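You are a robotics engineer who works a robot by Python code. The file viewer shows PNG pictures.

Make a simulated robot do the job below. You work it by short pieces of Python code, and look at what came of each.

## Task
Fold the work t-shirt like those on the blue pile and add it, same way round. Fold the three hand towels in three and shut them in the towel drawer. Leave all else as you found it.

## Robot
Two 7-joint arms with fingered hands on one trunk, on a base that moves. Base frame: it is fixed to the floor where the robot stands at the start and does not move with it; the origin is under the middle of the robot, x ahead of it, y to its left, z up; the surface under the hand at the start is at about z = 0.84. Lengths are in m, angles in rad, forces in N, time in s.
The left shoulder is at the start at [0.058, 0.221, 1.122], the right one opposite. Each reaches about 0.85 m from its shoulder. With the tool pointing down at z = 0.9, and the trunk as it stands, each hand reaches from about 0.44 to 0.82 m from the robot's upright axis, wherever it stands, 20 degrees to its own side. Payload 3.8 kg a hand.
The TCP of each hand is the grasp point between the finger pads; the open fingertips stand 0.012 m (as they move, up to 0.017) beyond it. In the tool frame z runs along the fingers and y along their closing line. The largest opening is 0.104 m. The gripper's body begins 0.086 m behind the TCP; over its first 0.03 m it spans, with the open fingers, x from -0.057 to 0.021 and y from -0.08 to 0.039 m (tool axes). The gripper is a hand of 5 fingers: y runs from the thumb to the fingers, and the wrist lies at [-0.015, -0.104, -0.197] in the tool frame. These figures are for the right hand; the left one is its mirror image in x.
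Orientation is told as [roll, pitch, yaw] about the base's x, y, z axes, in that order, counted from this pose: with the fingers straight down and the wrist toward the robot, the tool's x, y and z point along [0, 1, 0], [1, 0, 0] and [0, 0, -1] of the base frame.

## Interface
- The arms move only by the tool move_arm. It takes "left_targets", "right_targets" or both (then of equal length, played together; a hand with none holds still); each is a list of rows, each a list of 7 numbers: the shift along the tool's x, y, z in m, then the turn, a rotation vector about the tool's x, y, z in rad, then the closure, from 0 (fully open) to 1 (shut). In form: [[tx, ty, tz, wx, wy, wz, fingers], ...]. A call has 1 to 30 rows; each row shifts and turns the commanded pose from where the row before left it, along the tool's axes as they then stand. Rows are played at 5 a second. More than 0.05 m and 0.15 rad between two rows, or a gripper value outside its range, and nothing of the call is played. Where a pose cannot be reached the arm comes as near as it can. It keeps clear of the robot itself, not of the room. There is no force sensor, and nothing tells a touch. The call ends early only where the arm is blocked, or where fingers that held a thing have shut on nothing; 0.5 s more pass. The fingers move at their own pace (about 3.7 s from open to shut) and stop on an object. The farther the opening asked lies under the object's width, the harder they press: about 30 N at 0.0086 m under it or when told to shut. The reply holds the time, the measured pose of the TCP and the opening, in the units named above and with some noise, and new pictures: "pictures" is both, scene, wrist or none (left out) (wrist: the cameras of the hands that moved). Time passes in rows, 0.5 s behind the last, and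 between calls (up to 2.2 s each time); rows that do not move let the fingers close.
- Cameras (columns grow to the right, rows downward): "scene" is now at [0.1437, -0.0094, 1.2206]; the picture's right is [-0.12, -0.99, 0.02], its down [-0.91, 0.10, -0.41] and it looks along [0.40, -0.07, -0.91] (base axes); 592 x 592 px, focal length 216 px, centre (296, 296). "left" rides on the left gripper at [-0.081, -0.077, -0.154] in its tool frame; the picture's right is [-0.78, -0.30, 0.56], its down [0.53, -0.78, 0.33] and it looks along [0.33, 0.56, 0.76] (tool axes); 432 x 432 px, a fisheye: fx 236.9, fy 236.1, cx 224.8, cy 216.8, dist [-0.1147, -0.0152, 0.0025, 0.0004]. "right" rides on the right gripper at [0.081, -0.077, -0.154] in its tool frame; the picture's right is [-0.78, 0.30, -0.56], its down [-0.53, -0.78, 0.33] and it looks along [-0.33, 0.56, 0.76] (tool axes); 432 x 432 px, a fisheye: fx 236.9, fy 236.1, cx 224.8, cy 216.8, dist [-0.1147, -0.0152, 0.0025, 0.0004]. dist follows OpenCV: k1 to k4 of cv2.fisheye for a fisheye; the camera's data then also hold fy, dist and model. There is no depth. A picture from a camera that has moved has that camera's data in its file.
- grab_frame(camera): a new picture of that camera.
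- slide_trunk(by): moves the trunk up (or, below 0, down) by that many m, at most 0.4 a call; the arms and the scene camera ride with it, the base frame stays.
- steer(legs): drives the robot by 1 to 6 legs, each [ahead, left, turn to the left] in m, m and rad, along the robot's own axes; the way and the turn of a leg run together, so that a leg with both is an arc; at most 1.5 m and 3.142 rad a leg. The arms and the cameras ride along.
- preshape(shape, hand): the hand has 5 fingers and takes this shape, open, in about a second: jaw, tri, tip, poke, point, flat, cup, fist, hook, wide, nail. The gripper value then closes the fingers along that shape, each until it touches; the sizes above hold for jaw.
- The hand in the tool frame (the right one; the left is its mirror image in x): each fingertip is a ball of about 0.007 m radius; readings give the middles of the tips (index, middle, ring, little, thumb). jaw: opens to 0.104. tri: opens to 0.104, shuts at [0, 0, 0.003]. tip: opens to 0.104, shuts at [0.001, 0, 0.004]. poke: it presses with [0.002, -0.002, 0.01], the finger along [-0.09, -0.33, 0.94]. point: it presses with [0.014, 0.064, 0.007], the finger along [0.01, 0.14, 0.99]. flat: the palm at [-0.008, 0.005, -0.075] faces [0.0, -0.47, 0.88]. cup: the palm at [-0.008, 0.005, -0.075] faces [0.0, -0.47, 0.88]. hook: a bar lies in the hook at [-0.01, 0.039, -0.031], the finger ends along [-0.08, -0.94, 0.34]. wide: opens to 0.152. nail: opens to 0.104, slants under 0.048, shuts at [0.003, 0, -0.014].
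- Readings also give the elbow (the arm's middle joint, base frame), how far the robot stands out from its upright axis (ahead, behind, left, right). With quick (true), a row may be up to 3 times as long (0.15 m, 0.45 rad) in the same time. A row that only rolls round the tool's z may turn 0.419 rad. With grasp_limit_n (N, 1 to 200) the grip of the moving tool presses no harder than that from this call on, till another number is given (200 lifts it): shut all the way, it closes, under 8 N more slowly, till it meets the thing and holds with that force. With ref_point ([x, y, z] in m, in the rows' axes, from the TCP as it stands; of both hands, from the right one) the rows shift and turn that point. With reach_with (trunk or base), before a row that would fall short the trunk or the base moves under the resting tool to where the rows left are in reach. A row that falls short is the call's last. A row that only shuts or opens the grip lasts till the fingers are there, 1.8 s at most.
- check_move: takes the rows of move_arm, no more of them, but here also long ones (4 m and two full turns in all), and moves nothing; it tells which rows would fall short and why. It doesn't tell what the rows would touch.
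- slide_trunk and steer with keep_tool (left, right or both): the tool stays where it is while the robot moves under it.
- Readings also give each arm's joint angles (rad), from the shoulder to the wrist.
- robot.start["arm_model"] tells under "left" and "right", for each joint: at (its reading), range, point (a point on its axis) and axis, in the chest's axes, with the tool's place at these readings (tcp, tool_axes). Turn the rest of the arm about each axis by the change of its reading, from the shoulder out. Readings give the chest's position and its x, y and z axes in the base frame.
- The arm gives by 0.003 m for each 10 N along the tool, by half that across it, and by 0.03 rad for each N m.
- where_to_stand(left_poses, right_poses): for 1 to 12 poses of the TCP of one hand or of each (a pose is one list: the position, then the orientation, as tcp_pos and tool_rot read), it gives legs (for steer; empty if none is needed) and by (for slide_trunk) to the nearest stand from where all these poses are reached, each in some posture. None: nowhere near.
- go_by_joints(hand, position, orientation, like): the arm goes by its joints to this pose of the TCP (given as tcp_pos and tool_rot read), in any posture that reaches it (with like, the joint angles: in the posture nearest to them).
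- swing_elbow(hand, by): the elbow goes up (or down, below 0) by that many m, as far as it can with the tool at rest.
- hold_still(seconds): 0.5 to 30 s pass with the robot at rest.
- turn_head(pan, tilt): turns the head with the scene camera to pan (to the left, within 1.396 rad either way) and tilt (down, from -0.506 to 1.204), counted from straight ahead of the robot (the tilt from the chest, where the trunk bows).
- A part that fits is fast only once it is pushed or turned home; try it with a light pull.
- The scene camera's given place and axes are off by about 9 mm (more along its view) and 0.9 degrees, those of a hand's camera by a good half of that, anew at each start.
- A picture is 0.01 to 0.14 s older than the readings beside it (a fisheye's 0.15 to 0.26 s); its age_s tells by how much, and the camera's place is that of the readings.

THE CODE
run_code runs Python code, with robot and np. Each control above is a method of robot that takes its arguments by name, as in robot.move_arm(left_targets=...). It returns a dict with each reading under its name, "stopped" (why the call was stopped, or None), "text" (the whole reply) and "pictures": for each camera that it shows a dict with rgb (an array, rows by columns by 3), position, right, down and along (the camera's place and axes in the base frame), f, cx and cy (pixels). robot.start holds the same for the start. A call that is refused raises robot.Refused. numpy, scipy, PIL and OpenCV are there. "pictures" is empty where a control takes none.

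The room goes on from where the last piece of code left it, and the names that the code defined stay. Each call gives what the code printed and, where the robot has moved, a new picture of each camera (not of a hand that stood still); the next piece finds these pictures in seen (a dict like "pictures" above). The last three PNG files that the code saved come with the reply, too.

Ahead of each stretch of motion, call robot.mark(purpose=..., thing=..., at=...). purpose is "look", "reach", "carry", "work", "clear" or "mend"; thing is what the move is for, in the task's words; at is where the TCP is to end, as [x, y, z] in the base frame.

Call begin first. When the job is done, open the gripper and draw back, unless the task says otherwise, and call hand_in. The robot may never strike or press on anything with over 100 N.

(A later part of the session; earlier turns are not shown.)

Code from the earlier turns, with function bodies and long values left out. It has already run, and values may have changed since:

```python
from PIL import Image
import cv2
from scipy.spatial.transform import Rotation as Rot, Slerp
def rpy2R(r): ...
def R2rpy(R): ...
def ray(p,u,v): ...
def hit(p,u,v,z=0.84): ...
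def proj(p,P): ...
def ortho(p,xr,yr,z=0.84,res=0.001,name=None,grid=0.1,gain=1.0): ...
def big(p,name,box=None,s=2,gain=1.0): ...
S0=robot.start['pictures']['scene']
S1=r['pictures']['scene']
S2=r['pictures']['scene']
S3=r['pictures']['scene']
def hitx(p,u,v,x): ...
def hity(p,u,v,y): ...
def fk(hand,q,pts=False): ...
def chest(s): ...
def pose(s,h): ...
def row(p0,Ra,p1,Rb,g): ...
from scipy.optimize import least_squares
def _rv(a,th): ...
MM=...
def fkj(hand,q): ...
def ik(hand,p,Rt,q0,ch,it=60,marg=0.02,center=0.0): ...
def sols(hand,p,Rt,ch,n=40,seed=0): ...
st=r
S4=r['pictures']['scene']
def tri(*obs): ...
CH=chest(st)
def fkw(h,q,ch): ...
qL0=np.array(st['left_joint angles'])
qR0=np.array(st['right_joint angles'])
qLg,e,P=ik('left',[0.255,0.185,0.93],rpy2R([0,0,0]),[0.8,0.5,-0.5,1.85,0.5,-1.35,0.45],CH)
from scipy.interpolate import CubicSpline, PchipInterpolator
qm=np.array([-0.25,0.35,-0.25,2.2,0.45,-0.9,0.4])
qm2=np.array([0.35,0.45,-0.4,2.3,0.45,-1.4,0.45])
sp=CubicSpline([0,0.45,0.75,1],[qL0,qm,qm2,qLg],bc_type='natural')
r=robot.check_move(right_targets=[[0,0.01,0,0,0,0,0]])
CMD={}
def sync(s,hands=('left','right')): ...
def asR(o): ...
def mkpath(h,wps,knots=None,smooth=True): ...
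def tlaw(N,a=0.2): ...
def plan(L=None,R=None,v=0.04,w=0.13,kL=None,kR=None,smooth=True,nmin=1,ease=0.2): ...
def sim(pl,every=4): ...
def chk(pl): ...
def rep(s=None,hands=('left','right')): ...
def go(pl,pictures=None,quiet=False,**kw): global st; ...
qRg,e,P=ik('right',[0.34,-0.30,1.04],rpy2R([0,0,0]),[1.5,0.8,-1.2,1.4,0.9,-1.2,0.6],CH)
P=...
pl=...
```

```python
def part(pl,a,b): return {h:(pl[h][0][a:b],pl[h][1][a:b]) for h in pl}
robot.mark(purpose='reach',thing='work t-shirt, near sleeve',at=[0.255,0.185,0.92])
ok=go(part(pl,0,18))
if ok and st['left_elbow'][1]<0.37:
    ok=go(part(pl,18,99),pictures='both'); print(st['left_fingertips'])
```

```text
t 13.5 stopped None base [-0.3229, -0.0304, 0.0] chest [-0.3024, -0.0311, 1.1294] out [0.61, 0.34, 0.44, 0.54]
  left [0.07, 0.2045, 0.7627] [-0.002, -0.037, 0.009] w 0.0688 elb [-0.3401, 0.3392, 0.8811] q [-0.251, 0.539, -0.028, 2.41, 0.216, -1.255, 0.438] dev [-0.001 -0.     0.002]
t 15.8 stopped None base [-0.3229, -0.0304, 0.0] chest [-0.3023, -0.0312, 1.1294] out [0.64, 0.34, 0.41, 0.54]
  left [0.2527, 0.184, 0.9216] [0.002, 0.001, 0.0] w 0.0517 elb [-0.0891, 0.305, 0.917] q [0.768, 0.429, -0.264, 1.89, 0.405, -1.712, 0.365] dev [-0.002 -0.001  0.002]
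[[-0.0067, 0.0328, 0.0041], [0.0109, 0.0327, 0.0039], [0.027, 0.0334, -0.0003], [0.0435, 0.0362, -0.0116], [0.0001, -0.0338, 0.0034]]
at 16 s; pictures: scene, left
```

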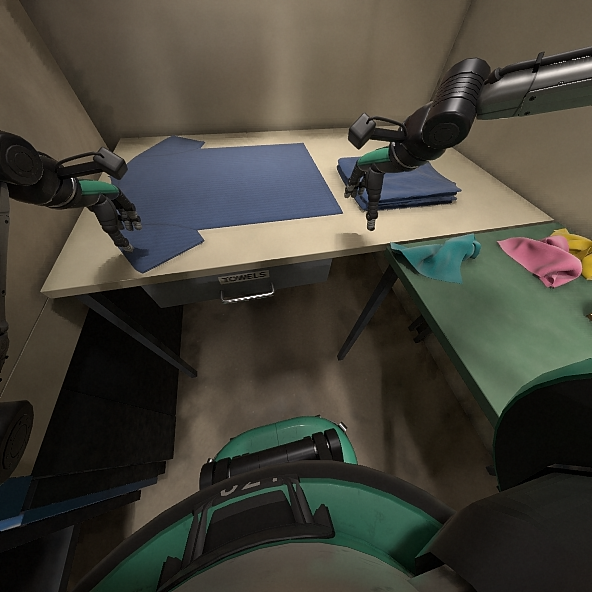

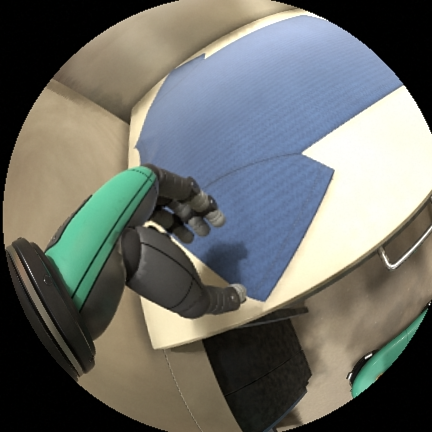

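```python
L1=seen['left']; S5=seen['scene']; stL1=st
robot.mark(purpose='reach',thing='work t-shirt, near hem corner',at=[0.34,-0.30,1.03])
st=robot.go_by_joints(hand='right',position=[0.34,-0.30,1.03],orientation=[0,0,0],like=[float(x) for x in qRg])
sync(st,['right']); rep()
pl=plan(R=[([0.385,-0.31,0.92],[0,0,0],0.5)],v=0.03)
robot.mark(purpose='reach',thing='work t-shirt, near hem corner',at=[0.385,-0.31,0.92])
go(pl,pictures='both'); print(st['right_fingertips'])
```

```text
t 19.7 stopped None base [-0.3229, -0.0304, 0.0] chest [-0.3025, -0.031, 1.1296] out [0.74, 0.34, 0.41, 0.49]
  left [0.2526, 0.1842, 0.922] [0.002, -0.002, 0.002] w 0.0525 elb [-0.0891, 0.305, 0.917] q [0.766, 0.429, -0.264, 1.892, 0.403, -1.71, 0.367] dev [-0.002 -0.001  0.002]
  right [0.3401, -0.3001, 1.0295] [-0.002, -0.002, -0.002] w 0.1037 elb [-0.044, -0.4472, 1.113] q [1.632, 0.82, -1.105, 1.4, 1.103, -1.374, 0.51] dev [0. 0. 0.]
t 21.2 stopped None base [-0.3229, -0.0304, 0.0] chest [-0.3026, -0.031, 1.1287] out [0.77, 0.34, 0.41, 0.47]
  right [0.3849, -0.3091, 0.9207] [0.002, 0.002, -0.002] w 0.048 elb [-0.03, -0.4249, 1.077] q [1.501, 0.728, -1.173, 1.183, 1.051, -1.127, 0.443] dev [-0.     0.001  0.001]
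[[0.0062, 0.0311, 0.0036], [-0.0105, 0.0348, 0.0044], [-0.027, 0.0336, 0.0002], [-0.042, 0.0343, -0.0105], [-0.0004, -0.0242, 0.0024]]
at 21 s; pictures: scene, right
```

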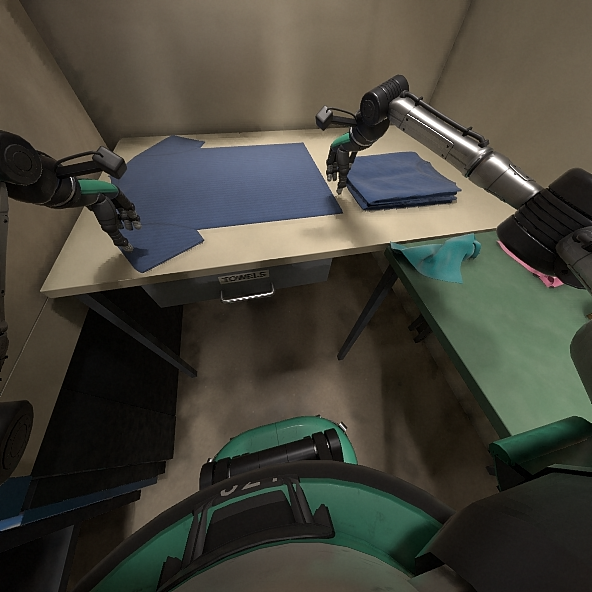

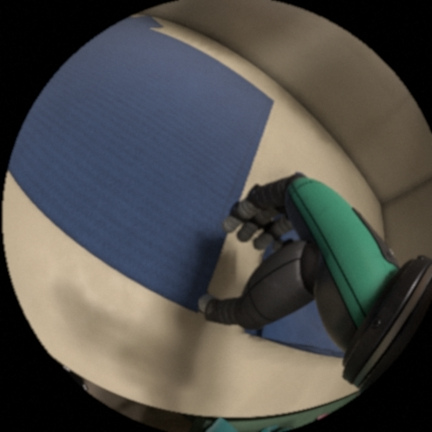

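```python
R1=seen['right']; S6=seen['scene']; Rs0=robot.start['pictures']['right']
def rays(p,uv):
    uv=np.asarray(uv,float)
    if p.get('model')=='fisheye':
        K=np.array([[p['f'],0,p['cx']],[0,p['fy'],p['cy']],[0,0,1]])
        xy=cv2.fisheye.undistortPoints(uv.reshape(-1,1,2),K,np.array(p['dist'],float))[:,0]
    else: xy=(uv-[p['cx'],p['cy']])/p['f']
    return np.c_[xy,np.ones(len(xy))]
def camM(p):
    M=np.stack([p['right'],p['down'],p['along']],1); U,_,Vt=np.linalg.svd(M); return U@Vt
def corr(p,o,b=None):
    M=camM(p); q=dict(p); pos=np.array(p['position'])+M@o[:3]; M=M@Rot.from_rotvec(o[3:6]).as_matrix()
    if b is not None:
        Rz=Rot.from_euler('z',b[2]).as_matrix(); pos=Rz@pos+[b[0],b[1],0]; M=Rz@M
    q.update(position=pos,right=M[:,0],down=M[:,1],along=M[:,2]); return q
poly0=np.array([[0.358,-0.347],[0.36,0.079],[0.313,0.062],[0.228,0.199],[0.404,0.311],[0.539,0.371],[0.697,0.369],[0.83,0.301],[1.011,0.183],[0.929,0.052],[0.874,0.074],[0.87,-0.358]])
edges=[(0,1),(1,2),(2,3),(3,4),(7,8),(8,9),(9,10),(10,11),(11,0)]
from scipy.ndimage import map_coordinates
def edgepts(p,A,B,n=14,rng=7):
    im=p['rgb'].astype(float); out=[]
    for t in np.linspace(0.15,0.85,n):
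        X=A+(B-A)*t; a,b=proj(p,[X,X+(B-A)*0.01]); d=(b-a)/np.linalg.norm(b-a); nn=np.array([-d[1],d[0]])
        s=np.arange(-rng,rng+.01,0.25); pts=a+s[:,None]*nn
        if pts.min()<2 or pts.max()>im.shape[0]-3: continue
        if p.get('model') and np.linalg.norm(a-[p['cx'],p['cy']])>195: continue
        c=np.stack([map_coordinates(im[...,k],[pts[:,1],pts[:,0]],order=1) for k in range(3)],1)
        e0,e1=c[:4].mean(0),c[-4:].mean(0)
        isb=lambda e:e[2]>e[0]*1.25 and e[2]>40; ist=lambda e:e[0]>e[2]*1.12 and e[0]>105
        if not((isb(e0) and ist(e1)) or (isb(e1) and ist(e0))): continue
        f=c[:,0]-(e0[0]+e1[0])/2; k=np.where(f[:-1]*f[1:]<0)[0]
        if len(k)!=1: continue
        k=k[0]; out.append(pts[k]+(pts[k+1]-pts[k])*f[k]/(f[k]-f[k+1]))
    return np.array(out)
views=[('scene',S0,0),('scene',S1,0),('scene',S2,0),('scene',S3,0),('scene',S4,1),('scene',S6,1),('right',Rs0,0),('right',R1,1),('left',L1,1)]
obs=[]
for vi,(c,p,b) in enumerate(views):
    for (i,j) in edges:
        e=edgepts(p,np.r_[poly0[i],0.842],np.r_[poly0[j],0.842],rng=9 if c!='scene' else 5)
        if len(e)>2: obs.append((vi,i,j,e,rays(p,e)))
print([(o[0],o[1],len(o[3])) for o in obs])
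ci={'scene':0,'right':1,'left':2}
def res(x):
    off=x[:18].reshape(3,6); b=x[18:21]; z=x[21]; P=np.c_[x[22:].reshape(-1,2),np.full(12,z)]; out=[]
    cams=[corr(p,off[ci[c]],b if bb else None) for c,p,bb in views]
    for vi,i,j,e,rr in obs:
        q=cams[vi]; M=camM(q); d=rr@M.T; d/=np.linalg.norm(d,axis=1)[:,None]
        n=np.cross(P[i]-q['position'],P[j]-q['position']); n/=np.linalg.norm(n); out.append(d@n*220/1.5)
    sg=np.array([[.005,.005,.008,.009,.009,.009],[.004,.004,.005,.006,.006,.006],[.004,.004,.005,.006,.006,.006]])
    out+= [(off/sg).ravel(),b/[.004,.004,.004],[(z-0.841)/0.01],(x[22:]-poly0.ravel())/0.05]
    return np.concatenate(out)
sol=least_squares(res,np.r_[np.zeros(21),0.841,poly0.ravel()],loss='soft_l1')
x=sol.x; print(x[:18].reshape(3,6).round(4),x[18:21],'z',x[21]); print(x[22:].reshape(-1,2)); print(np.sqrt(np.mean(sol.fun**2)))
C=np.linalg.inv(sol.jac.T@sol.jac); print('sd z',np.sqrt(C[21,21]))
OFF={c:x[:18].reshape(3,6)[i] for c,i in ci.items()}
a=ortho(corr(L1,OFF['left']),(0.15,0.5),(0.0,0.4),z=x[21],res=0.0007,grid=0.05); b=ortho(corr(R1,OFF['right']),(0.2,0.55),(-0.5,-0.1),z=x[21],res=0.0007,grid=0.05)
Image.fromarray(np.hstack([a[:495],b[:495]])).save('o.png')
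```

```text
[(0, 0, 14), (0, 1, 14), (0, 2, 14), (0, 3, 14), (0, 7, 14), (0, 8, 4), (0, 9, 10), (0, 10, 14), (0, 11, 12), (1, 0, 14), (1, 1, 12), (1, 2, 6), (1, 10, 5), (1, 11, 7), (2, 1, 10), (2, 3, 6), (2, 7, 12), (3, 2, 7), (3, 7, 13), (3, 8, 5), (3, 9, 4), (3, 10, 14), (3, 11, 4), (4, 0, 14), (4, 1, 14), (4, 2, 14), (4, 3, 14), (4, 7, 12), (4, 8, 3), (4, 10, 14), (4, 11, 14), (5, 0, 14), (5, 1, 14), (5, 2, 14), (5, 7, 13), (5, 8, 7), (5, 10, 14), (5, 11, 12), (6, 10, 14), (6, 11, 4), (7, 0, 8), (7, 10, 14), (7, 11, 9), (8, 2, 14), (8, 3, 8), (8, 7, 6), (8, 10, 6)]
[[ 0.005  0.001  0.003 -0.005 -0.011 -0.011]
 [-0.001  0.     0.004 -0.002 -0.003 -0.   ]
 [ 0.003  0.002  0.003 -0.004  0.007  0.004]] [ 0.002  0.    -0.001] z 0.8441002071804667
[[ 0.352 -0.339]
 [ 0.352  0.08 ]
 [ 0.304  0.059]
 [ 0.217  0.199]
 [ 0.401  0.316]
 [ 0.539  0.371]
 [ 0.697  0.369]
 [ 0.828  0.298]
 [ 0.995  0.195]
 [ 0.904  0.06 ]
 [ 0.848  0.08 ]
 [ 0.853 -0.339]]
0.23639187498981865
sd z 0.0037146822537049815
at 21 s; pictures: o.png
```

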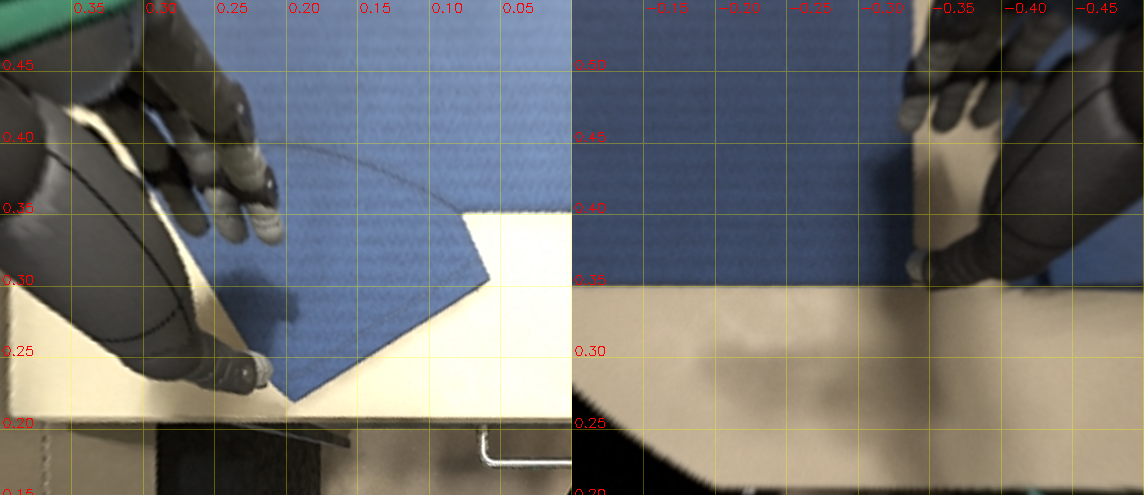

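```python
def C(name,p=None): return corr(p if p is not None else seen[name],OFF[name])
def tips(h): 
    p,R=pose(st,h); return p+np.array(st[h+'_fingertips'])@R.T
robot.mark(purpose='reach',thing='work t-shirt, near sleeve and hem corner',at=[0.259,0.193,0.852])
pl=plan(L=[([0.259,0.193,0.875],[0,0,0],0.55),([0.259,0.193,0.851],[0,0,0],0.55)],R=[([0.387,-0.311,0.875],[0,0,0],0.55),([0.387,-0.311,0.851],[0,0,0],0.55)],v=0.014,ease=0.35)
go(pl,pictures='both')
for h in CMD: print(h,st[h+'_fingertips']); print(tips(h))
```

```text
t 23.1 stopped None base [-0.3229, -0.0304, 0.0] chest [-0.3043, -0.0308, 1.1292] out [0.77, 0.34, 0.41, 0.46]
  left [0.2566, 0.1927, 0.8562] [0.002, -0.011, 0.002] w 0.0471 elb [-0.1199, 0.309, 0.8959] q [0.63, 0.445, -0.265, 1.85, 0.367, -1.529, 0.351] dev [-0.002 -0.     0.005]
  right [0.3877, -0.3102, 0.8576] [0.002, -0.011, 0.0] w 0.0471 elb [-0.033, -0.4199, 1.0521] q [1.393, 0.707, -1.18, 1.14, 0.997, -0.998, 0.454] dev [0.001 0.001 0.007]
left [[-0.0064, 0.0299, 0.0041], [0.0111, 0.0312, 0.0039], [0.0273, 0.031, 0.0004], [0.0428, 0.0331, -0.0121], [-0.0004, -0.0321, 0.0031]]
[[0.287 0.186 0.852]
 [0.288 0.204 0.853]
 [0.288 0.22  0.856]
 [0.289 0.236 0.869]
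 [0.225 0.192 0.853]]
right [[0.0055, 0.0295, 0.0043], [-0.0106, 0.0299, 0.003], [-0.027, 0.0311, -0.0011], [-0.0423, 0.033, -0.0122], [-0.0005, -0.0311, 0.003]]
[[ 0.417 -0.305  0.854]
 [ 0.418 -0.321  0.855]
 [ 0.419 -0.337  0.859]
 [ 0.421 -0.353  0.87 ]
 [ 0.357 -0.311  0.854]]
at 23 s; pictures: scene, right, left
```

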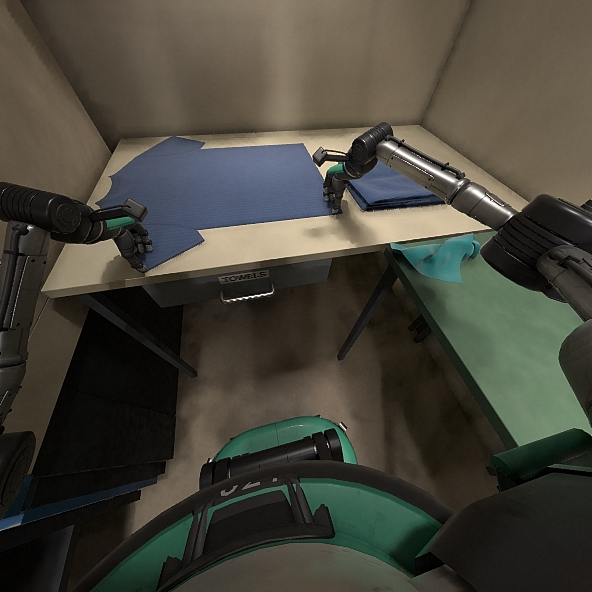

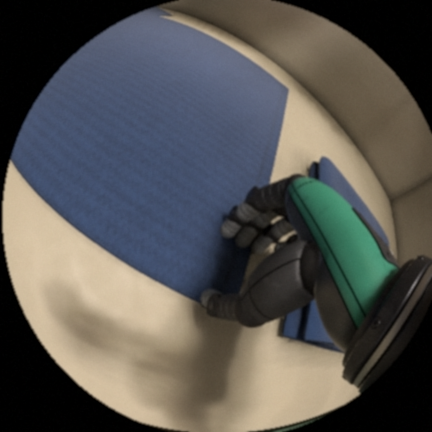

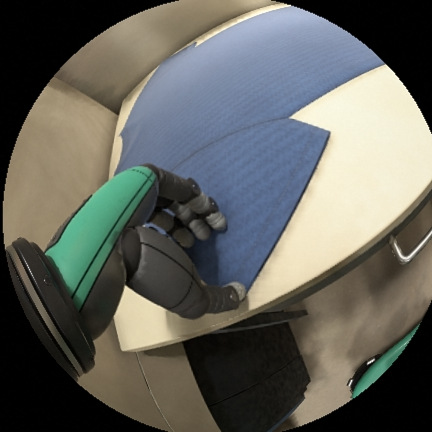

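```python
def hold(hands,g,n,dz=None):
    out={}
    for h in hands:
        p,Ra,g0=CMD[h]; rows=[]; ps=[]; gg=g[h] if isinstance(g,dict) else g
        for i in range(n):
            d=np.array([0,0,(dz[h] if isinstance(dz,dict) else dz) if (dz is not None and i==0) else 0.0])
            gi=g0+(gg-g0)*(i+1)/n; p=p+d
            rows.append([float(v) for v in Ra.T@d]+[0,0,0,float(gi)]); ps.append((p,Ra,gi))
        out[h]=(rows,ps)
    return out
def cat(*pls): return {h:(sum([p[h][0] for p in pls],[]),sum([p[h][1] for p in pls],[])) for h in pls[0]}
class Tmp:
    "plan several pieces one after the other"
    def __enter__(s): s.sv={h:list(v) for h,v in CMD.items()}; s.pls=[]; return s
    def add(s,pl):
        s.pls.append(pl)
        for h in pl: CMD[h]=list(pl[h][1][-1])
    def __exit__(s,*a):
        CMD.update(s.sv); s.pl=cat(*s.pls) if s.pls else None
BOTH=('left','right')
robot.mark(purpose='work',thing='work t-shirt, pinch the near side',at=[0.259,0.193,0.89])
with Tmp() as T:
    T.add(hold(BOTH,1.0,11,dz={'left':0.001,'right':0.003})); T.add(hold(BOTH,1.0,2))
go(T.pl)
for h in CMD: print(h,st[h+'_fingertips'])
pl=plan(L=[([0.259,0.193,0.895],None,1)],R=[([0.387,-0.311,0.89],None,1)],v=0.012)
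go(pl,pictures='both')
def views3(name='v.png',box=(150,130,330,350),s=3):
    ims=[np.array(Image.fromarray(st['pictures'][c]['rgb']).crop(box).resize(((box[2]-box[0])*s,(box[3]-box[1])*s),Image.LANCZOS)) for c in ('left','right') if c in st['pictures']]
    Image.fromarray(np.hstack(ims)).save(name)
views3()
```

```text
t 27.3 stopped None base [-0.3229, -0.0304, 0.0] chest [-0.3035, -0.0309, 1.1287] out [0.76, 0.34, 0.41, 0.46]
  left [0.2561, 0.1925, 0.8563] [0.002, -0.005, 0.002] w 0.0056 elb [-0.1199, 0.309, 0.8959] q [0.63, 0.445, -0.264, 1.852, 0.368, -1.536, 0.353] dev [-0.003 -0.001  0.004]
  right [0.387, -0.3091, 0.8581] [0.002, -0.007, 0.002] w 0.0073 elb [-0.033, -0.4199, 1.0521] q [1.395, 0.707, -1.178, 1.141, 1.0, -1.005, 0.454] dev [0.    0.002 0.004]
left [[-0.0029, 0.0128, 0.0036], [0.0114, 0.0088, 0.0036], [0.0271, 0.0057, -0.0004], [0.0435, 0.0077, -0.0123], [0.0008, 0.0002, -0.0005]]
right [[0.0, 0.0128, 0.0029], [-0.0122, 0.0115, 0.0034], [-0.0279, 0.007, 0.0002], [-0.0435, 0.0093, -0.0121], [0.0001, -0.0016, 0.0002]]
t 28.6 stopped None base [-0.3229, -0.0304, 0.0] chest [-0.3025, -0.0311, 1.1289] out [0.76, 0.34, 0.41, 0.46]
  left [0.2568, 0.1923, 0.8968] [0.002, -0.002, 0.002] w 0.0031 elb [-0.1012, 0.3091, 0.9088] q [0.716, 0.442, -0.253, 1.871, 0.396, -1.641, 0.349] dev [-0.002 -0.001  0.002]
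  right [0.3868, -0.3108, 0.8898] [0.003, 0.003, 0.002] w 0.0046 elb [-0.0308, -0.4229, 1.063] q [1.438, 0.716, -1.152, 1.161, 1.023, -1.079, 0.435] dev [-0.  0. -0.]
at 29 s; pictures: scene, right, left, v.png
```

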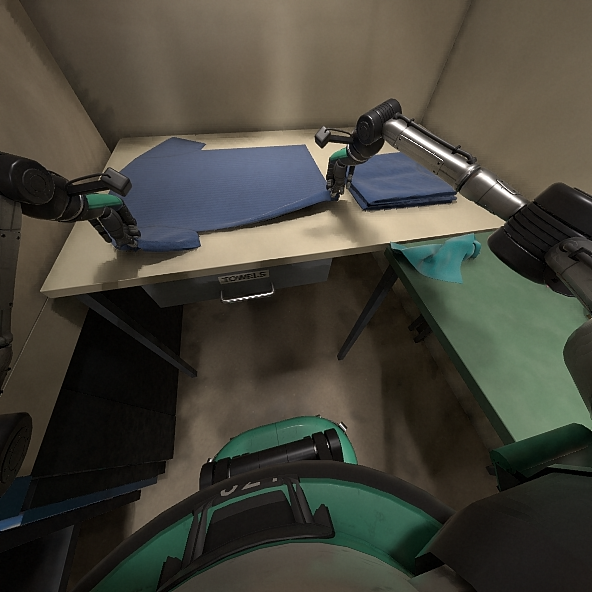

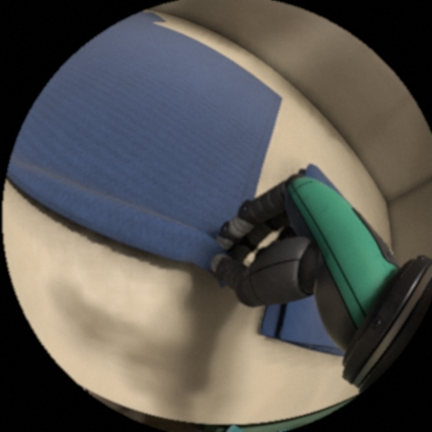

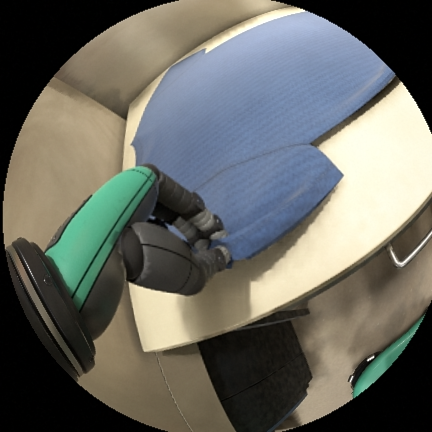

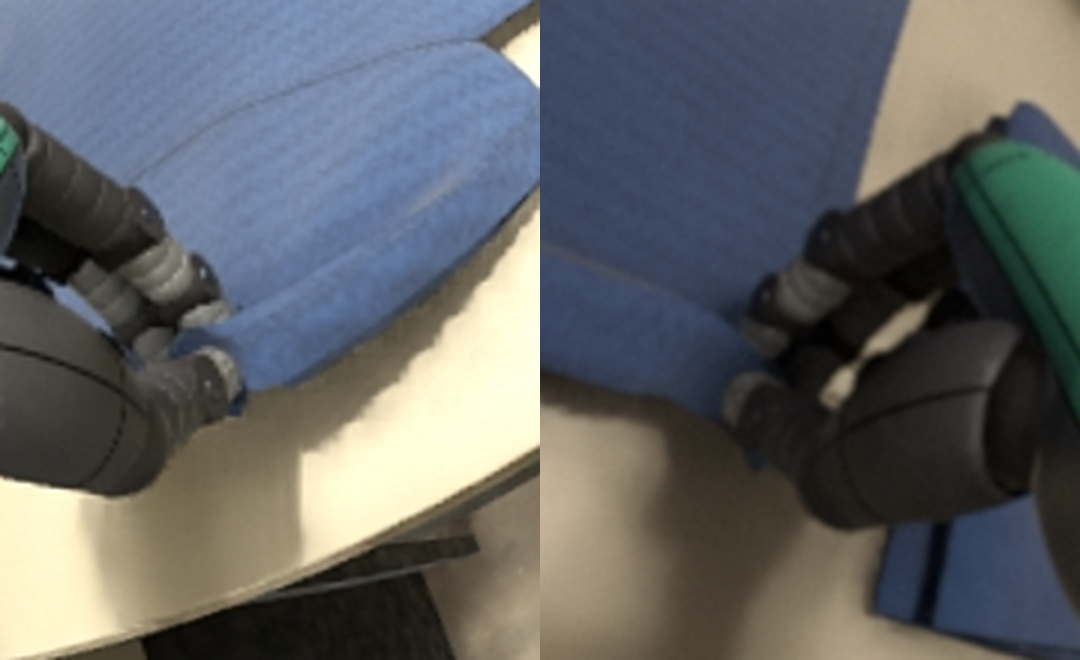

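```python
ZT=0.844
ortho(C('scene'),(0.1,1.05),(-0.85,0.45),z=ZT,name='o.png',res=0.0012)
c0,c1,c3,c4=[C('scene',p) for p in (S0,S1,S3,S4)]; c6=C('scene',S6)
big(S6,'p.png',box=(335,140,475,220),s=8,gain=1.3)
print(tri((c0,484,254.5),(c1,249.5,247.5),(c4,366,201)), tri((c1,305,193),(c4,462,189.5)))
ims=[ortho(c,(0.28,0.7),(-0.82,-0.33),z=0.885,res=0.0008,grid=0.05) for c in (c1,c6)]
Image.fromarray(np.hstack(ims)).save('p2.png')
```

```text
(array([ 0.337, -0.392,  0.886]), np.float64(0.0022)) (array([ 0.355, -0.726,  0.877]), np.float64(0.0019))
at 29 s; pictures: o.png, p.png, p2.png
```

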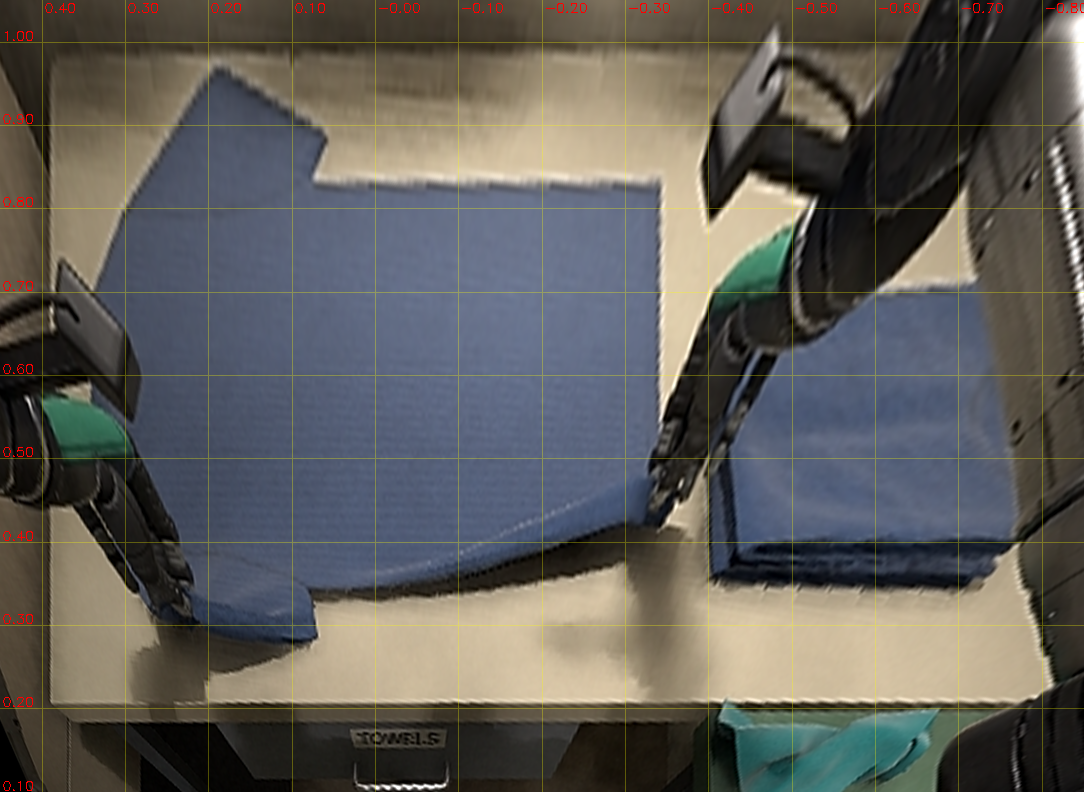

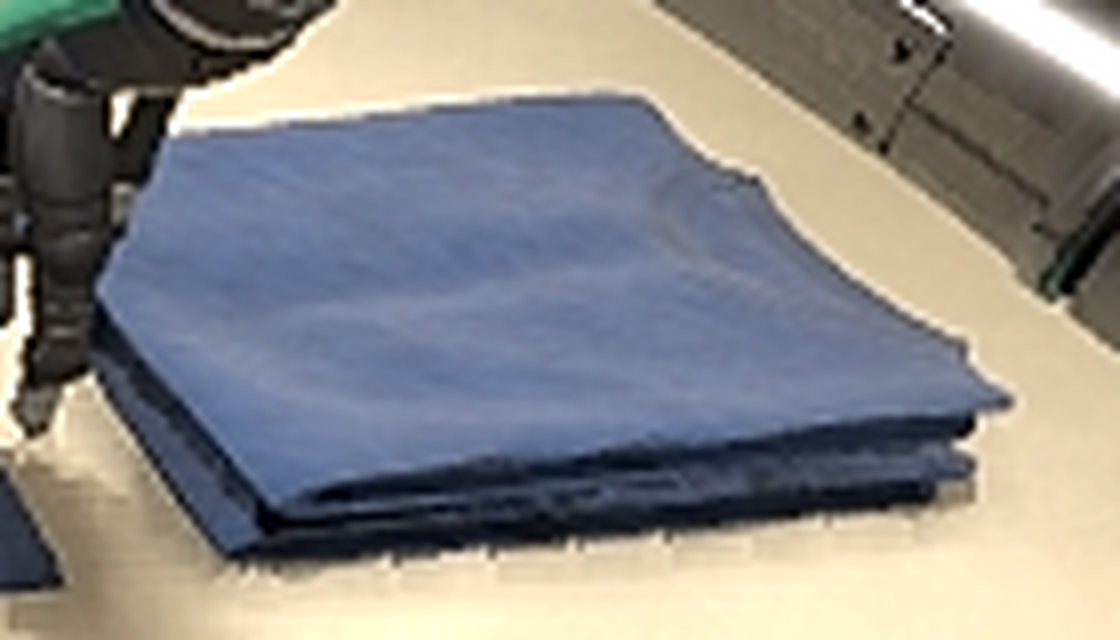

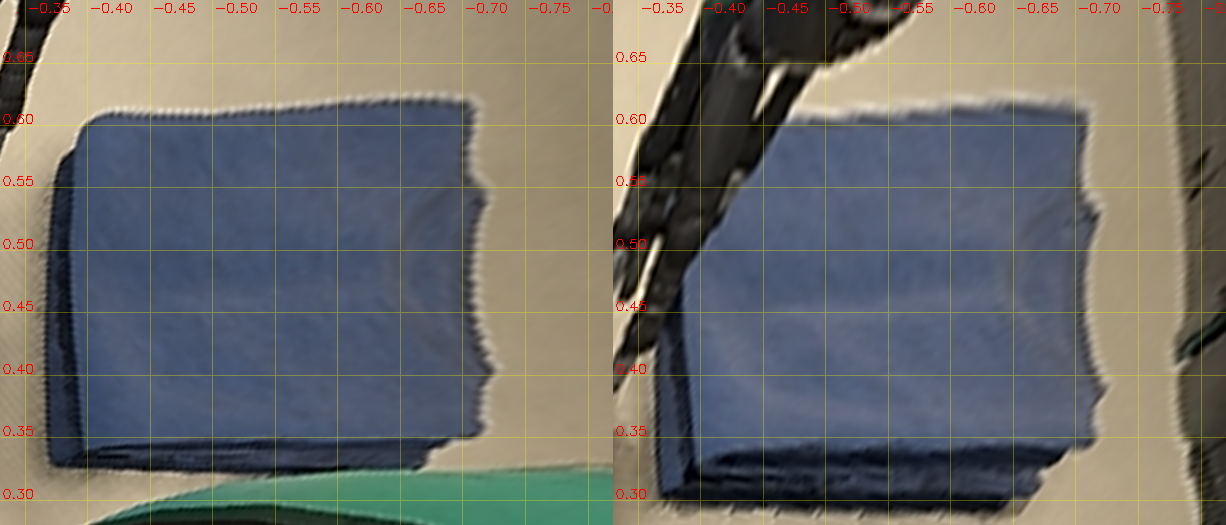

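```python
robot.mark(purpose='work',thing='work t-shirt, draw it near and fold the near side',at=[0.305,0.193,1.01])
with Tmp() as T:
    T.add(plan(L=[([0.141,0.193,0.895],None,1)],R=[([0.269,-0.311,0.89],None,1)],v=0.018,ease=0.3))
    T.add(hold(BOTH,1,1))
    T.add(plan(L=[([0.21,0.193,0.965],[0,0.03,0],1),([0.305,0.193,1.012],[0,0.1,0],1)],R=[([0.29,-0.311,0.908],[0,0.08,0],1),([0.318,-0.311,0.917],[0,0.2,0],1)],kL=[0.5,1],kR=[0.5,1],v=0.024,ease=0.3))
sim(T.pl,4); 
if chk(T.pl): go(T.pl,pictures='both')
ortho(C('scene',st['pictures']['scene']),(0.1,1.05),(-0.85,0.45),z=ZT,name='o.png',res=0.0012)
```

```text
left 20 rows
  3 [0.2   0.193 0.895] q [ 0.56  0.49 -0.19  2.1   0.42 -1.71  0.4 ] elb [-0.139  0.324  0.893] wr [0.096 0.208 1.092] 
  7 [0.141 0.193 0.895] q [ 0.38  0.54 -0.11  2.32  0.44 -1.76  0.44] elb [-0.182  0.336  0.882] wr [0.037 0.208 1.092] 
  11 [0.17  0.193 0.93 ] q [ 0.58  0.51 -0.15  2.22  0.47 -1.85  0.43] elb [-0.135  0.329  0.898] wr [0.067 0.208 1.128] 
  15 [0.238 0.193 0.982] q [ 0.92  0.44 -0.24  1.89  0.49 -1.9   0.37] elb [-0.061  0.309  0.947] wr [0.143 0.208 1.184] 
  19 [0.305 0.193 1.012] q [ 1.19  0.36 -0.32  1.5   0.48 -1.85  0.28] elb [-0.014  0.285  1.001] wr [0.221 0.208 1.219] 
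right 20 rows
  3 [ 0.328 -0.311  0.89 ] q [ 1.37  0.92 -1.15  1.51  0.99 -1.12  0.6 ] elb [-0.073 -0.467  1.061] wr [ 0.223 -0.326  1.087] 
  7 [ 0.269 -0.311  0.89 ] q [ 1.3   1.1  -1.14  1.79  0.98 -1.14  0.72] elb [-0.115 -0.499  1.067] wr [ 0.165 -0.326  1.087] 
  11 [ 0.278 -0.311  0.9  ] q [ 1.34  1.05 -1.13  1.72  1.02 -1.19  0.67] elb [-0.103 -0.492  1.069] wr [ 0.18  -0.326  1.1  ] 
  15 [ 0.298 -0.311  0.912] q [ 1.41  0.94 -1.13  1.55  1.09 -1.28  0.57] elb [-0.075 -0.472  1.072] wr [ 0.217 -0.326  1.12 ] 
  19 [ 0.318 -0.311  0.917] q [ 1.48  0.82 -1.14  1.34  1.14 -1.36  0.47] elb [-0.047 -0.446  1.077] wr [ 0.255 -0.326  1.131] 
CHECK: every row is in reach
t 33.1 stopped None base [-0.3229, -0.0304, 0.0] chest [-0.3024, -0.0311, 1.1288] out [0.7, 0.34, 0.38, 0.49]
  left [0.3022, 0.1915, 1.0141] [0.002, 0.096, 0.0] w 0.0031 elb [-0.0138, 0.285, 0.9999] q [1.183, 0.36, -0.316, 1.522, 0.473, -1.859, 0.286] dev [-0.003 -0.002  0.002]
  right [0.3183, -0.3109, 0.9172] [0.004, 0.199, 0.003] w 0.0042 elb [-0.048, -0.447, 1.0799] q [1.491, 0.822, -1.159, 1.346, 1.154, -1.347, 0.473] dev [0. 0. 0.]
at 33 s; pictures: scene, right, left, o.png
```

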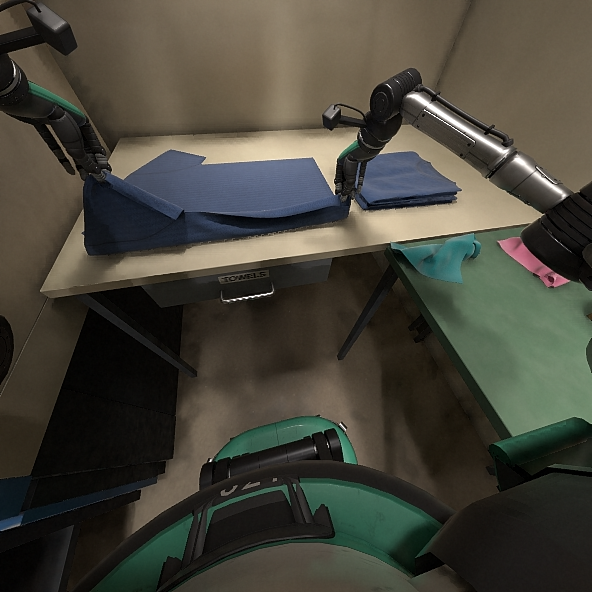

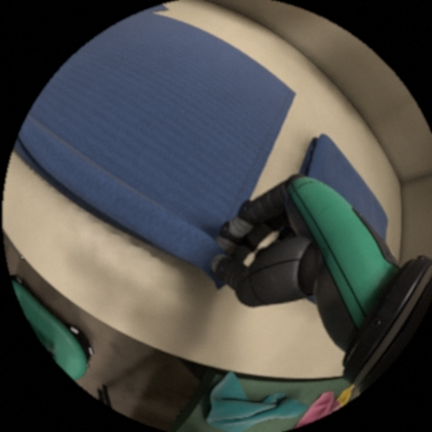

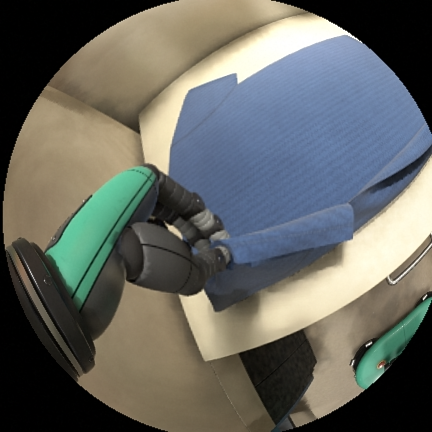

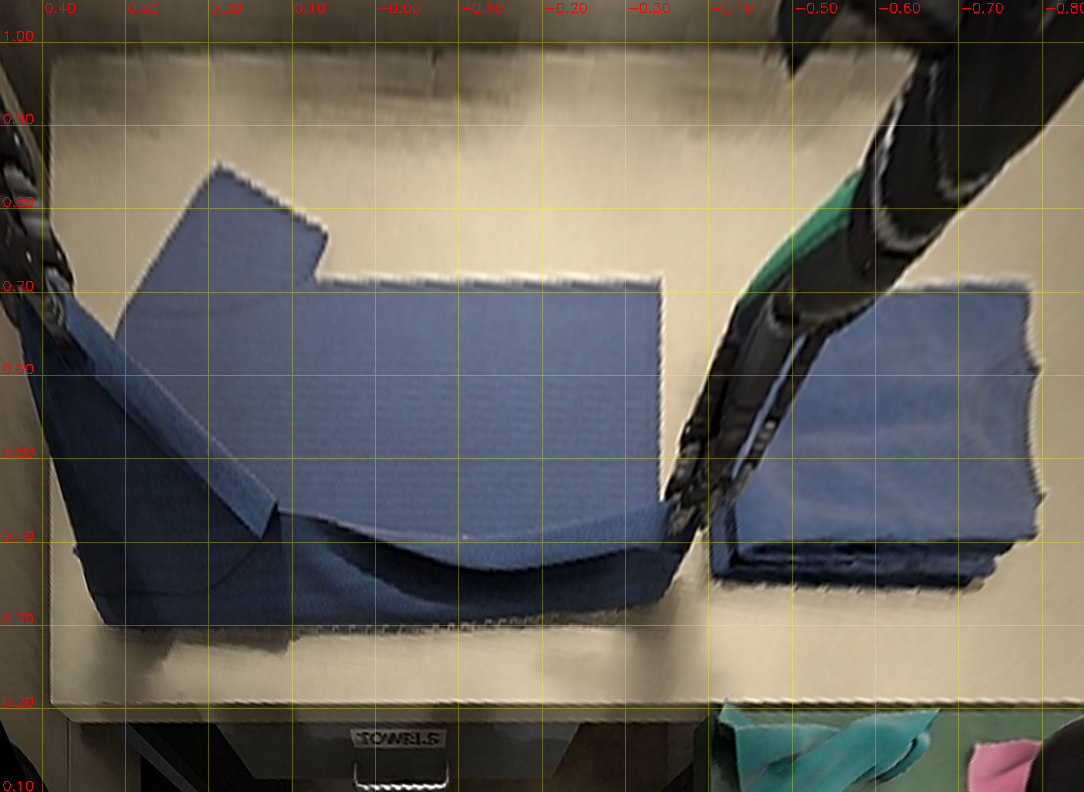

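```python
def Rz(a): return Rot.from_euler('z',a).as_matrix()
def chest_at(x,y,th,ref=None):
    ref=ref or st; bx,by,bt=ref['robot x, y, heading']; cp,cR=chest(ref); D=Rz(th-bt)
    return np.array([x,y,0])+D@(cp-[bx,by,0]),D@cR
def simseq(h,seq,q=None,show=True,sub=6):
    "seq: list of (pos,rpy,chest); interpolates"
    q=np.array(st[h+'_joint angles']) if q is None else np.array(q); prev=(CMD[h][0],CMD[h][1],chest(st)) if seq[0] is None else None
    rg=MM[h]['rg']; worst=0
    for it in seq:
        if it is None: continue
        p,R,ch=np.array(it[0],float),asR(it[1]),it[2]
        if prev is None: prev=(p,R,ch)
        for t in np.linspace(0,1,sub+1)[1:]:
            pi=prev[0]+(p-prev[0])*t; Ri=prev[1]@Rot.from_rotvec(t*Rot.from_matrix(prev[1].T@R).as_rotvec()).as_matrix()
            ci_=(prev[2][0]+(ch[0]-prev[2][0])*t,prev[2][1]@Rot.from_rotvec(t*Rot.from_matrix(prev[2][1].T@ch[1]).as_rotvec()).as_matrix())
            q,e,P=ik(h,pi,Ri,q,ci_); worst=max(worst,e)
        if show: print(' ',h[0],p,R2rpy(R).round(2),'q',q.round(2),'elb',P[3],'wr',P[5],'ERR %.3f'%e if e>1e-3 else '')
        prev=(p,R,ch)
    return q,worst
for b in [(-0.15,-0.04,-0.12),(-0.12,-0.04,-0.15)]:
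    print(b); ch=chest_at(*b)
    simseq('left',[None,([0.305,0.193,1.012],[0,0.1,0],ch),([0.42,0.193,0.97],[0,0.25,0],ch),([0.505,0.193,0.88],[0,0.4,0],ch)])
    simseq('right',[None,([0.318,-0.311,0.917],[0,0.2,0],ch),([0.355,-0.311,0.905],[0,0.35,0],ch),([0.385,-0.311,0.88],[0,0.45,0],ch)])
```

```text
(-0.15, -0.04, -0.12)
  l [0.305 0.193 1.012] [0.  0.1 0. ] q [ 0.7   0.95 -0.02  2.32  1.02 -1.99  0.74] elb [0.074 0.395 0.991] wr [0.221 0.208 1.219] 
  l [0.42  0.193 0.97 ] [0.   0.25 0.  ] q [ 1.01  0.79 -0.38  1.77  0.86 -1.88  0.53] elb [0.135 0.349 1.001] wr [0.368 0.208 1.187] 
  l [0.505 0.193 0.88 ] [0.  0.4 0. ] q [ 1.19  0.57 -0.56  1.16  0.75 -1.68  0.31] elb [0.18  0.288 1.009] wr [0.486 0.208 1.102] 
  r [ 0.318 -0.311  0.917] [0.  0.2 0. ] q [ 1.39  1.1  -1.15  2.04  1.17 -1.41  0.78] elb [ 0.003 -0.532  1.08 ] wr [ 0.255 -0.326  1.131] 
  r [ 0.355 -0.311  0.905] [0.   0.35 0.  ] q [ 1.44  0.91 -1.18  1.74  1.23 -1.51  0.65] elb [ 0.052 -0.503  1.073] wr [ 0.325 -0.326  1.126] 
  r [ 0.385 -0.311  0.88 ] [0.   0.45 0.  ] q [ 1.45  0.76 -1.22  1.49  1.25 -1.54  0.55] elb [ 0.085 -0.474  1.067] wr [ 0.377 -0.326  1.103] 
(-0.12, -0.04, -0.15)
  l [0.305 0.193 1.012] [0.  0.1 0. ] q [ 0.52  1.03  0.18  2.44  1.11 -1.99  0.8 ] elb [0.085 0.408 0.995] wr [0.221 0.208 1.219] 
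  l [0.42  0.193 0.97 ] [0.   0.25 0.  ] q [ 0.9   0.92 -0.32  1.93  0.96 -1.88  0.62] elb [0.148 0.371 1.004] wr [0.368 0.208 1.187] 
  l [0.505 0.193 0.88 ] [0.  0.4 0. ] q [ 1.06  0.7  -0.53  1.38  0.82 -1.73  0.4 ] elb [0.193 0.316 0.997] wr [0.486 0.208 1.102] 
  r [ 0.318 -0.311  0.917] [0.  0.2 0. ] q [ 1.38  1.14 -1.15  2.13  1.17 -1.42  0.81] elb [ 0.009 -0.54   1.082] wr [ 0.255 -0.326  1.131] 
  r [ 0.355 -0.311  0.905] [0.   0.35 0.  ] q [ 1.42  0.94 -1.18  1.85  1.24 -1.52  0.69] elb [ 0.059 -0.514  1.073] wr [ 0.325 -0.326  1.126] 
  r [ 0.385 -0.311  0.88 ] [0.   0.45 0.  ] q [ 1.44  0.8  -1.22  1.6   1.25 -1.54  0.6 ] elb [ 0.093 -0.488  1.065] wr [ 0.377 -0.326  1.103]
at 33 s; pictures: none, as the robot has not moved
```

```python
for b in [(-0.2,-0.06,-0.1)]:
    print(b); ch=chest_at(*b)
    simseq('left',[None,([0.305,0.193,1.012],[0,0.1,0],ch),([0.42,0.193,0.97],[0,0.25,0],ch),([0.505,0.193,0.88],[0,0.4,0],ch)])
    simseq('right',[None,([0.318,-0.311,0.917],[0,0.2,0],ch),([0.355,-0.311,0.905],[0,0.35,0],ch),([0.385,-0.311,0.88],[0,0.45,0],ch)])
```

```text
(-0.2, -0.06, -0.1)
  l [0.305 0.193 1.012] [0.  0.1 0. ] q [ 0.81  0.81 -0.09  2.11  0.86 -1.99  0.55] elb [0.046 0.349 0.978] wr [0.221 0.208 1.219] 
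  l [0.42  0.193 0.97 ] [0.   0.25 0.  ] q [ 1.12  0.65 -0.38  1.5   0.73 -1.84  0.35] elb [0.108 0.299 1.006] wr [0.368 0.208 1.187] 
  l [0.505 0.193 0.88 ] [0.  0.4 0. ] q [ 1.41  0.37 -0.54  0.64  0.63 -1.53  0.09] elb [0.159 0.219 1.057] wr [0.486 0.208 1.102] 
  r [ 0.318 -0.311  0.917] [0.  0.2 0. ] q [ 1.43  0.96 -1.17  1.86  1.13 -1.43  0.75] elb [-0.    -0.527  1.074] wr [ 0.255 -0.326  1.131] 
  r [ 0.355 -0.311  0.905] [0.   0.35 0.  ] q [ 1.48  0.76 -1.2   1.53  1.2  -1.51  0.61] elb [ 0.044 -0.49   1.073] wr [ 0.325 -0.326  1.126] 
  r [ 0.385 -0.311  0.88 ] [0.   0.45 0.  ] q [ 1.5   0.6  -1.23  1.23  1.22 -1.52  0.48] elb [ 0.074 -0.453  1.071] wr [ 0.377 -0.326  1.103]
at 33 s; pictures: none, as the robot has not moved
```

```python
def leg_to(x,y,th,frm=None):
    bx,by,bt=frm or st['robot x, y, heading']; d=Rz(-bt)[:2,:2]@np.array([x-bx,y-by]); a=th-bt
    if abs(a)>1e-4:
        V=np.array([[np.sin(a),-(1-np.cos(a))],[1-np.cos(a),np.sin(a)]])/a; d=np.linalg.solve(V,d)
    return [float(d[0]),float(d[1]),float(a)]
def drive(x,y,th,keep=None):
    global st
    kw={'keep_tool':keep} if keep else {}
    st=robot.steer(legs=[leg_to(x,y,th)],**kw)
    extra=[l for l in st['text'].split('\n') if ':' not in l or 'short' in l]
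    if extra: print('!!',extra)
    rep(); sync(st); return not st['stopped']
robot.mark(purpose='work',thing='work t-shirt, fold the near side',at=[0.5,0.193,0.88])
if drive(-0.2,-0.06,-0.1,'both'):
    pl=plan(L=[([0.42,0.193,0.965],[0,0.25,0],1),([0.497,0.193,0.885],[0,0.38,0],1)],R=[([0.352,-0.311,0.908],[0,0.35,0],1),([0.38,-0.311,0.884],[0,0.45,0],1)],kL=[0.52,1],kR=[0.52,1],v=0.024,ease=0.3)
    if chk(pl): go(pl,pictures='both')
ortho(C('scene',st['pictures']['scene']),(0.1,1.05),(-0.85,0.45),z=ZT,name='o.png',res=0.0012)
```

```text
t 36.4 stopped None base [-0.1989, -0.0562, -0.102] chest [-0.1785, -0.0619, 1.1288] out [0.6, 0.35, 0.5, 0.52]
  left [0.3043, 0.1904, 1.0134] [0.002, 0.098, -0.007] w 0.0031 elb [0.0511, 0.343, 0.9728] q [0.81, 0.789, -0.072, 2.128, 0.843, -2.012, 0.534] dev [-0.001 -0.003  0.001]
  right [0.3184, -0.3124, 0.9169] [0.002, 0.206, -0.003] w 0.0042 elb [-0.0, -0.526, 1.0731] q [1.417, 0.953, -1.155, 1.855, 1.136, -1.438, 0.744] dev [ 0.    -0.001 -0.   ]
CHECK: every row is in reach
STOPPED stopped in row 3 (left hand): the arm was blocked; the commanded pose is now the measured one
t 37.4 stopped stopped in row 3 (left hand): the arm was blocked; the commanded pose is now the measured one base [-0.199, -0.0561, -0.102] chest [-0.1784, -0.0621, 1.1285] out [0.6, 0.35, 0.51, 0.52]
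  left [0.3205, 0.1898, 1.0083] [0.002, 0.12, -0.007] w 0.0031 elb [0.055, 0.3491, 0.9862] q [0.864, 0.827, -0.157, 2.053, 0.873, -1.96, 0.548] dev [-0.176 -0.003  0.123]
  right [0.3221, -0.3121, 0.9164] [-0.002, 0.222, -0.004] w 0.0031 elb [0.0051, -0.522, 1.0721] q [1.424, 0.93, -1.157, 1.826, 1.141, -1.452, 0.731] dev [-0.058 -0.001  0.032]
at 37 s; pictures: scene, right, left, o.png
```

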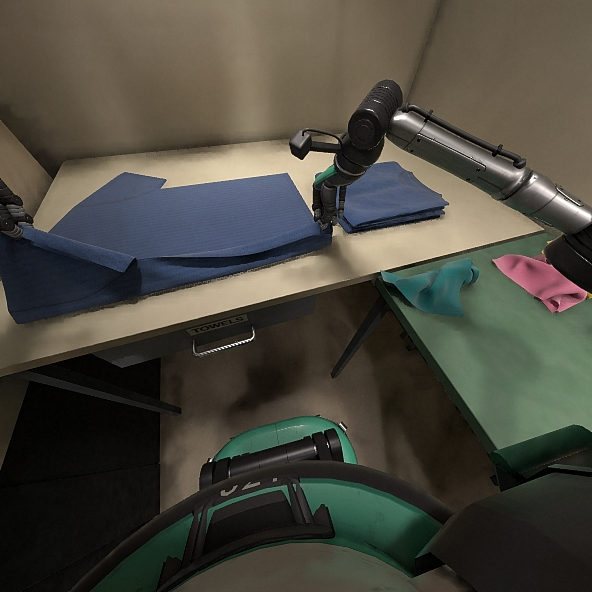

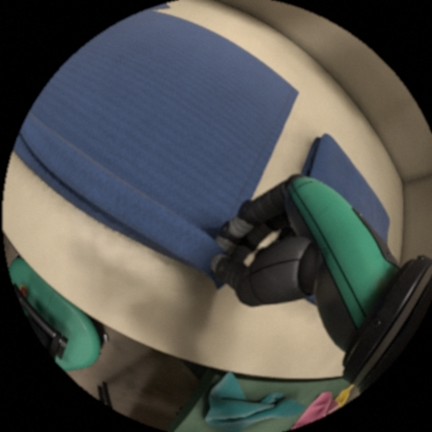

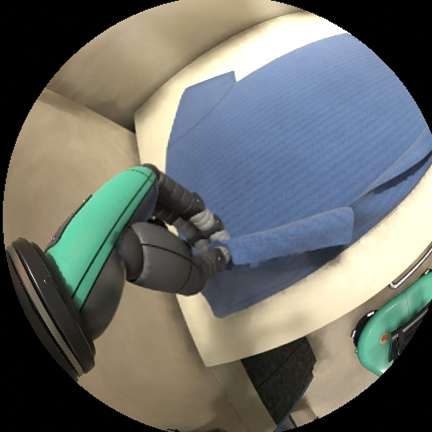

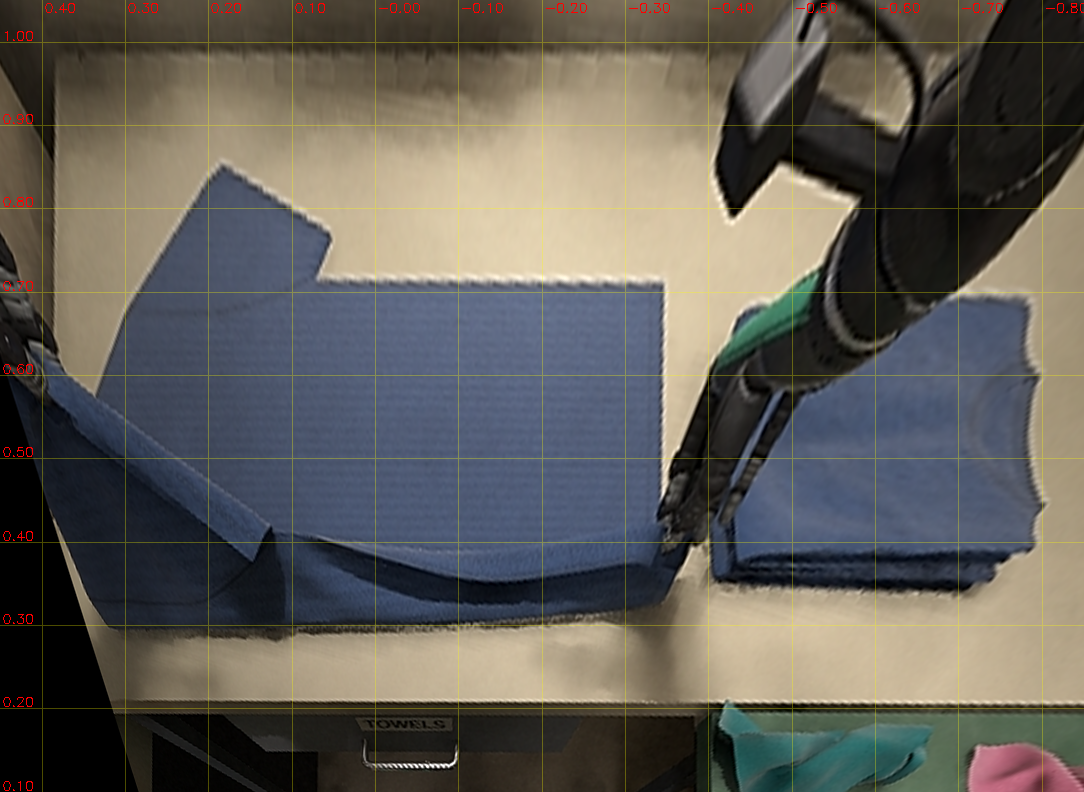

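```python
print(st['text'])
c7=C('scene',st['pictures']['scene'])
print('floor line S7',[hit(c7,u,v,0) for u,v in [(160,365),(160,465),(158,530)]])
print('floor line S4',[hit(c4,u,v,0) for u,v in [(182,320),(176,415),(173,458)]])
print('wainscot top/white line',[ (hity(c4,u,v,0.44)) for u,v in [(88,310),(33,474),(47,299),(0,394)]],[hity(c0,u,v,0.44) for u,v in [(99,375),(70,505),(49,377),(11,490)]])
robot.mark(purpose='mend',thing='left elbow near the wall',at=st['left_tcp_pos'])
r=robot.turn_head(pan=0.45,tilt=0.85); big(r['pictures']['scene'],'s.png',gain=1.4)
```

```text
time: 37.4
left_tcp_pos: [0.3205, 0.1898, 1.0083]
left_tool_rot: [0.002, 0.12, -0.007]
left_grip_width: 0.0031
left_shape: jaw
left_fingertips: [[-0.0045, 0.0128, 0.0052], [0.0114, 0.0088, 0.0036], [0.0272, 0.0051, -0.0001], [0.043, 0.0063, -0.0122], [0.0001, 0.0007, 0.0001]]
left_joint angles: [0.864, 0.827, -0.157, 2.053, 0.873, -1.96, 0.548]
left_elbow: [0.055, 0.3491, 0.9862]
right_tcp_pos: [0.3221, -0.3121, 0.9164]
right_tool_rot: [-0.002, 0.222, -0.004]
right_grip_width: 0.0031
right_shape: jaw
right_fingertips: [[0.0072, 0.0138, 0.0048], [-0.0117, 0.0107, 0.0041], [-0.0269, 0.0056, -0.0003], [-0.0418, 0.0071, -0.0126], [0.0035, -0.002, 0.0008]]
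right_joint angles: [1.424, 0.93, -1.157, 1.826, 1.141, -1.452, 0.731]
right_elbow: [0.0051, -0.522, 1.0721]
left joints allow a turn about the tool's z of: [2.793, -2.443]
right joints allow a turn about the tool's z of: [2.269, -2.094]
trunk travel left (down, up): [-0.202, 0.254]
robot x, y, heading: [-0.199, -0.0561, -0.102]
stands out: [0.6, 0.35, 0.51, 0.52]
chest position: [-0.1784, -0.0621, 1.1285]
chest axes: [[0.9805, -0.1002, -0.169], [0.1017, 0.9948, 0.0001], [0.1681, -0.0173, 0.9856]]
head pan, tilt: [-0.248, 0.801]
stopped in row 3 (left hand): the arm was blocked; the commanded pose is now the measured one
floor line S7 [array([0.523, 0.446, 0.   ]), array([0.061, 0.445, 0.   ]), array([-0.149,  0.451,  0.   ])]
floor line S4 [array([0.606, 0.447, 0.   ]), array([0.069, 0.445, 0.   ]), array([-0.105,  0.445,  0.   ])]
wainscot top/white line [array([0.28 , 0.44 , 0.662]), array([-0.101,  0.44 ,  0.658]), array([0.243, 0.44 , 0.777]), array([0.027, 0.44 , 0.778])] [array([0.227, 0.44 , 0.664]), array([-0.014,  0.44 ,  0.656]), array([0.216, 0.44 , 0.775]), array([0.049, 0.44 , 0.776])]
at 39 s; pictures: scene, s.png
```

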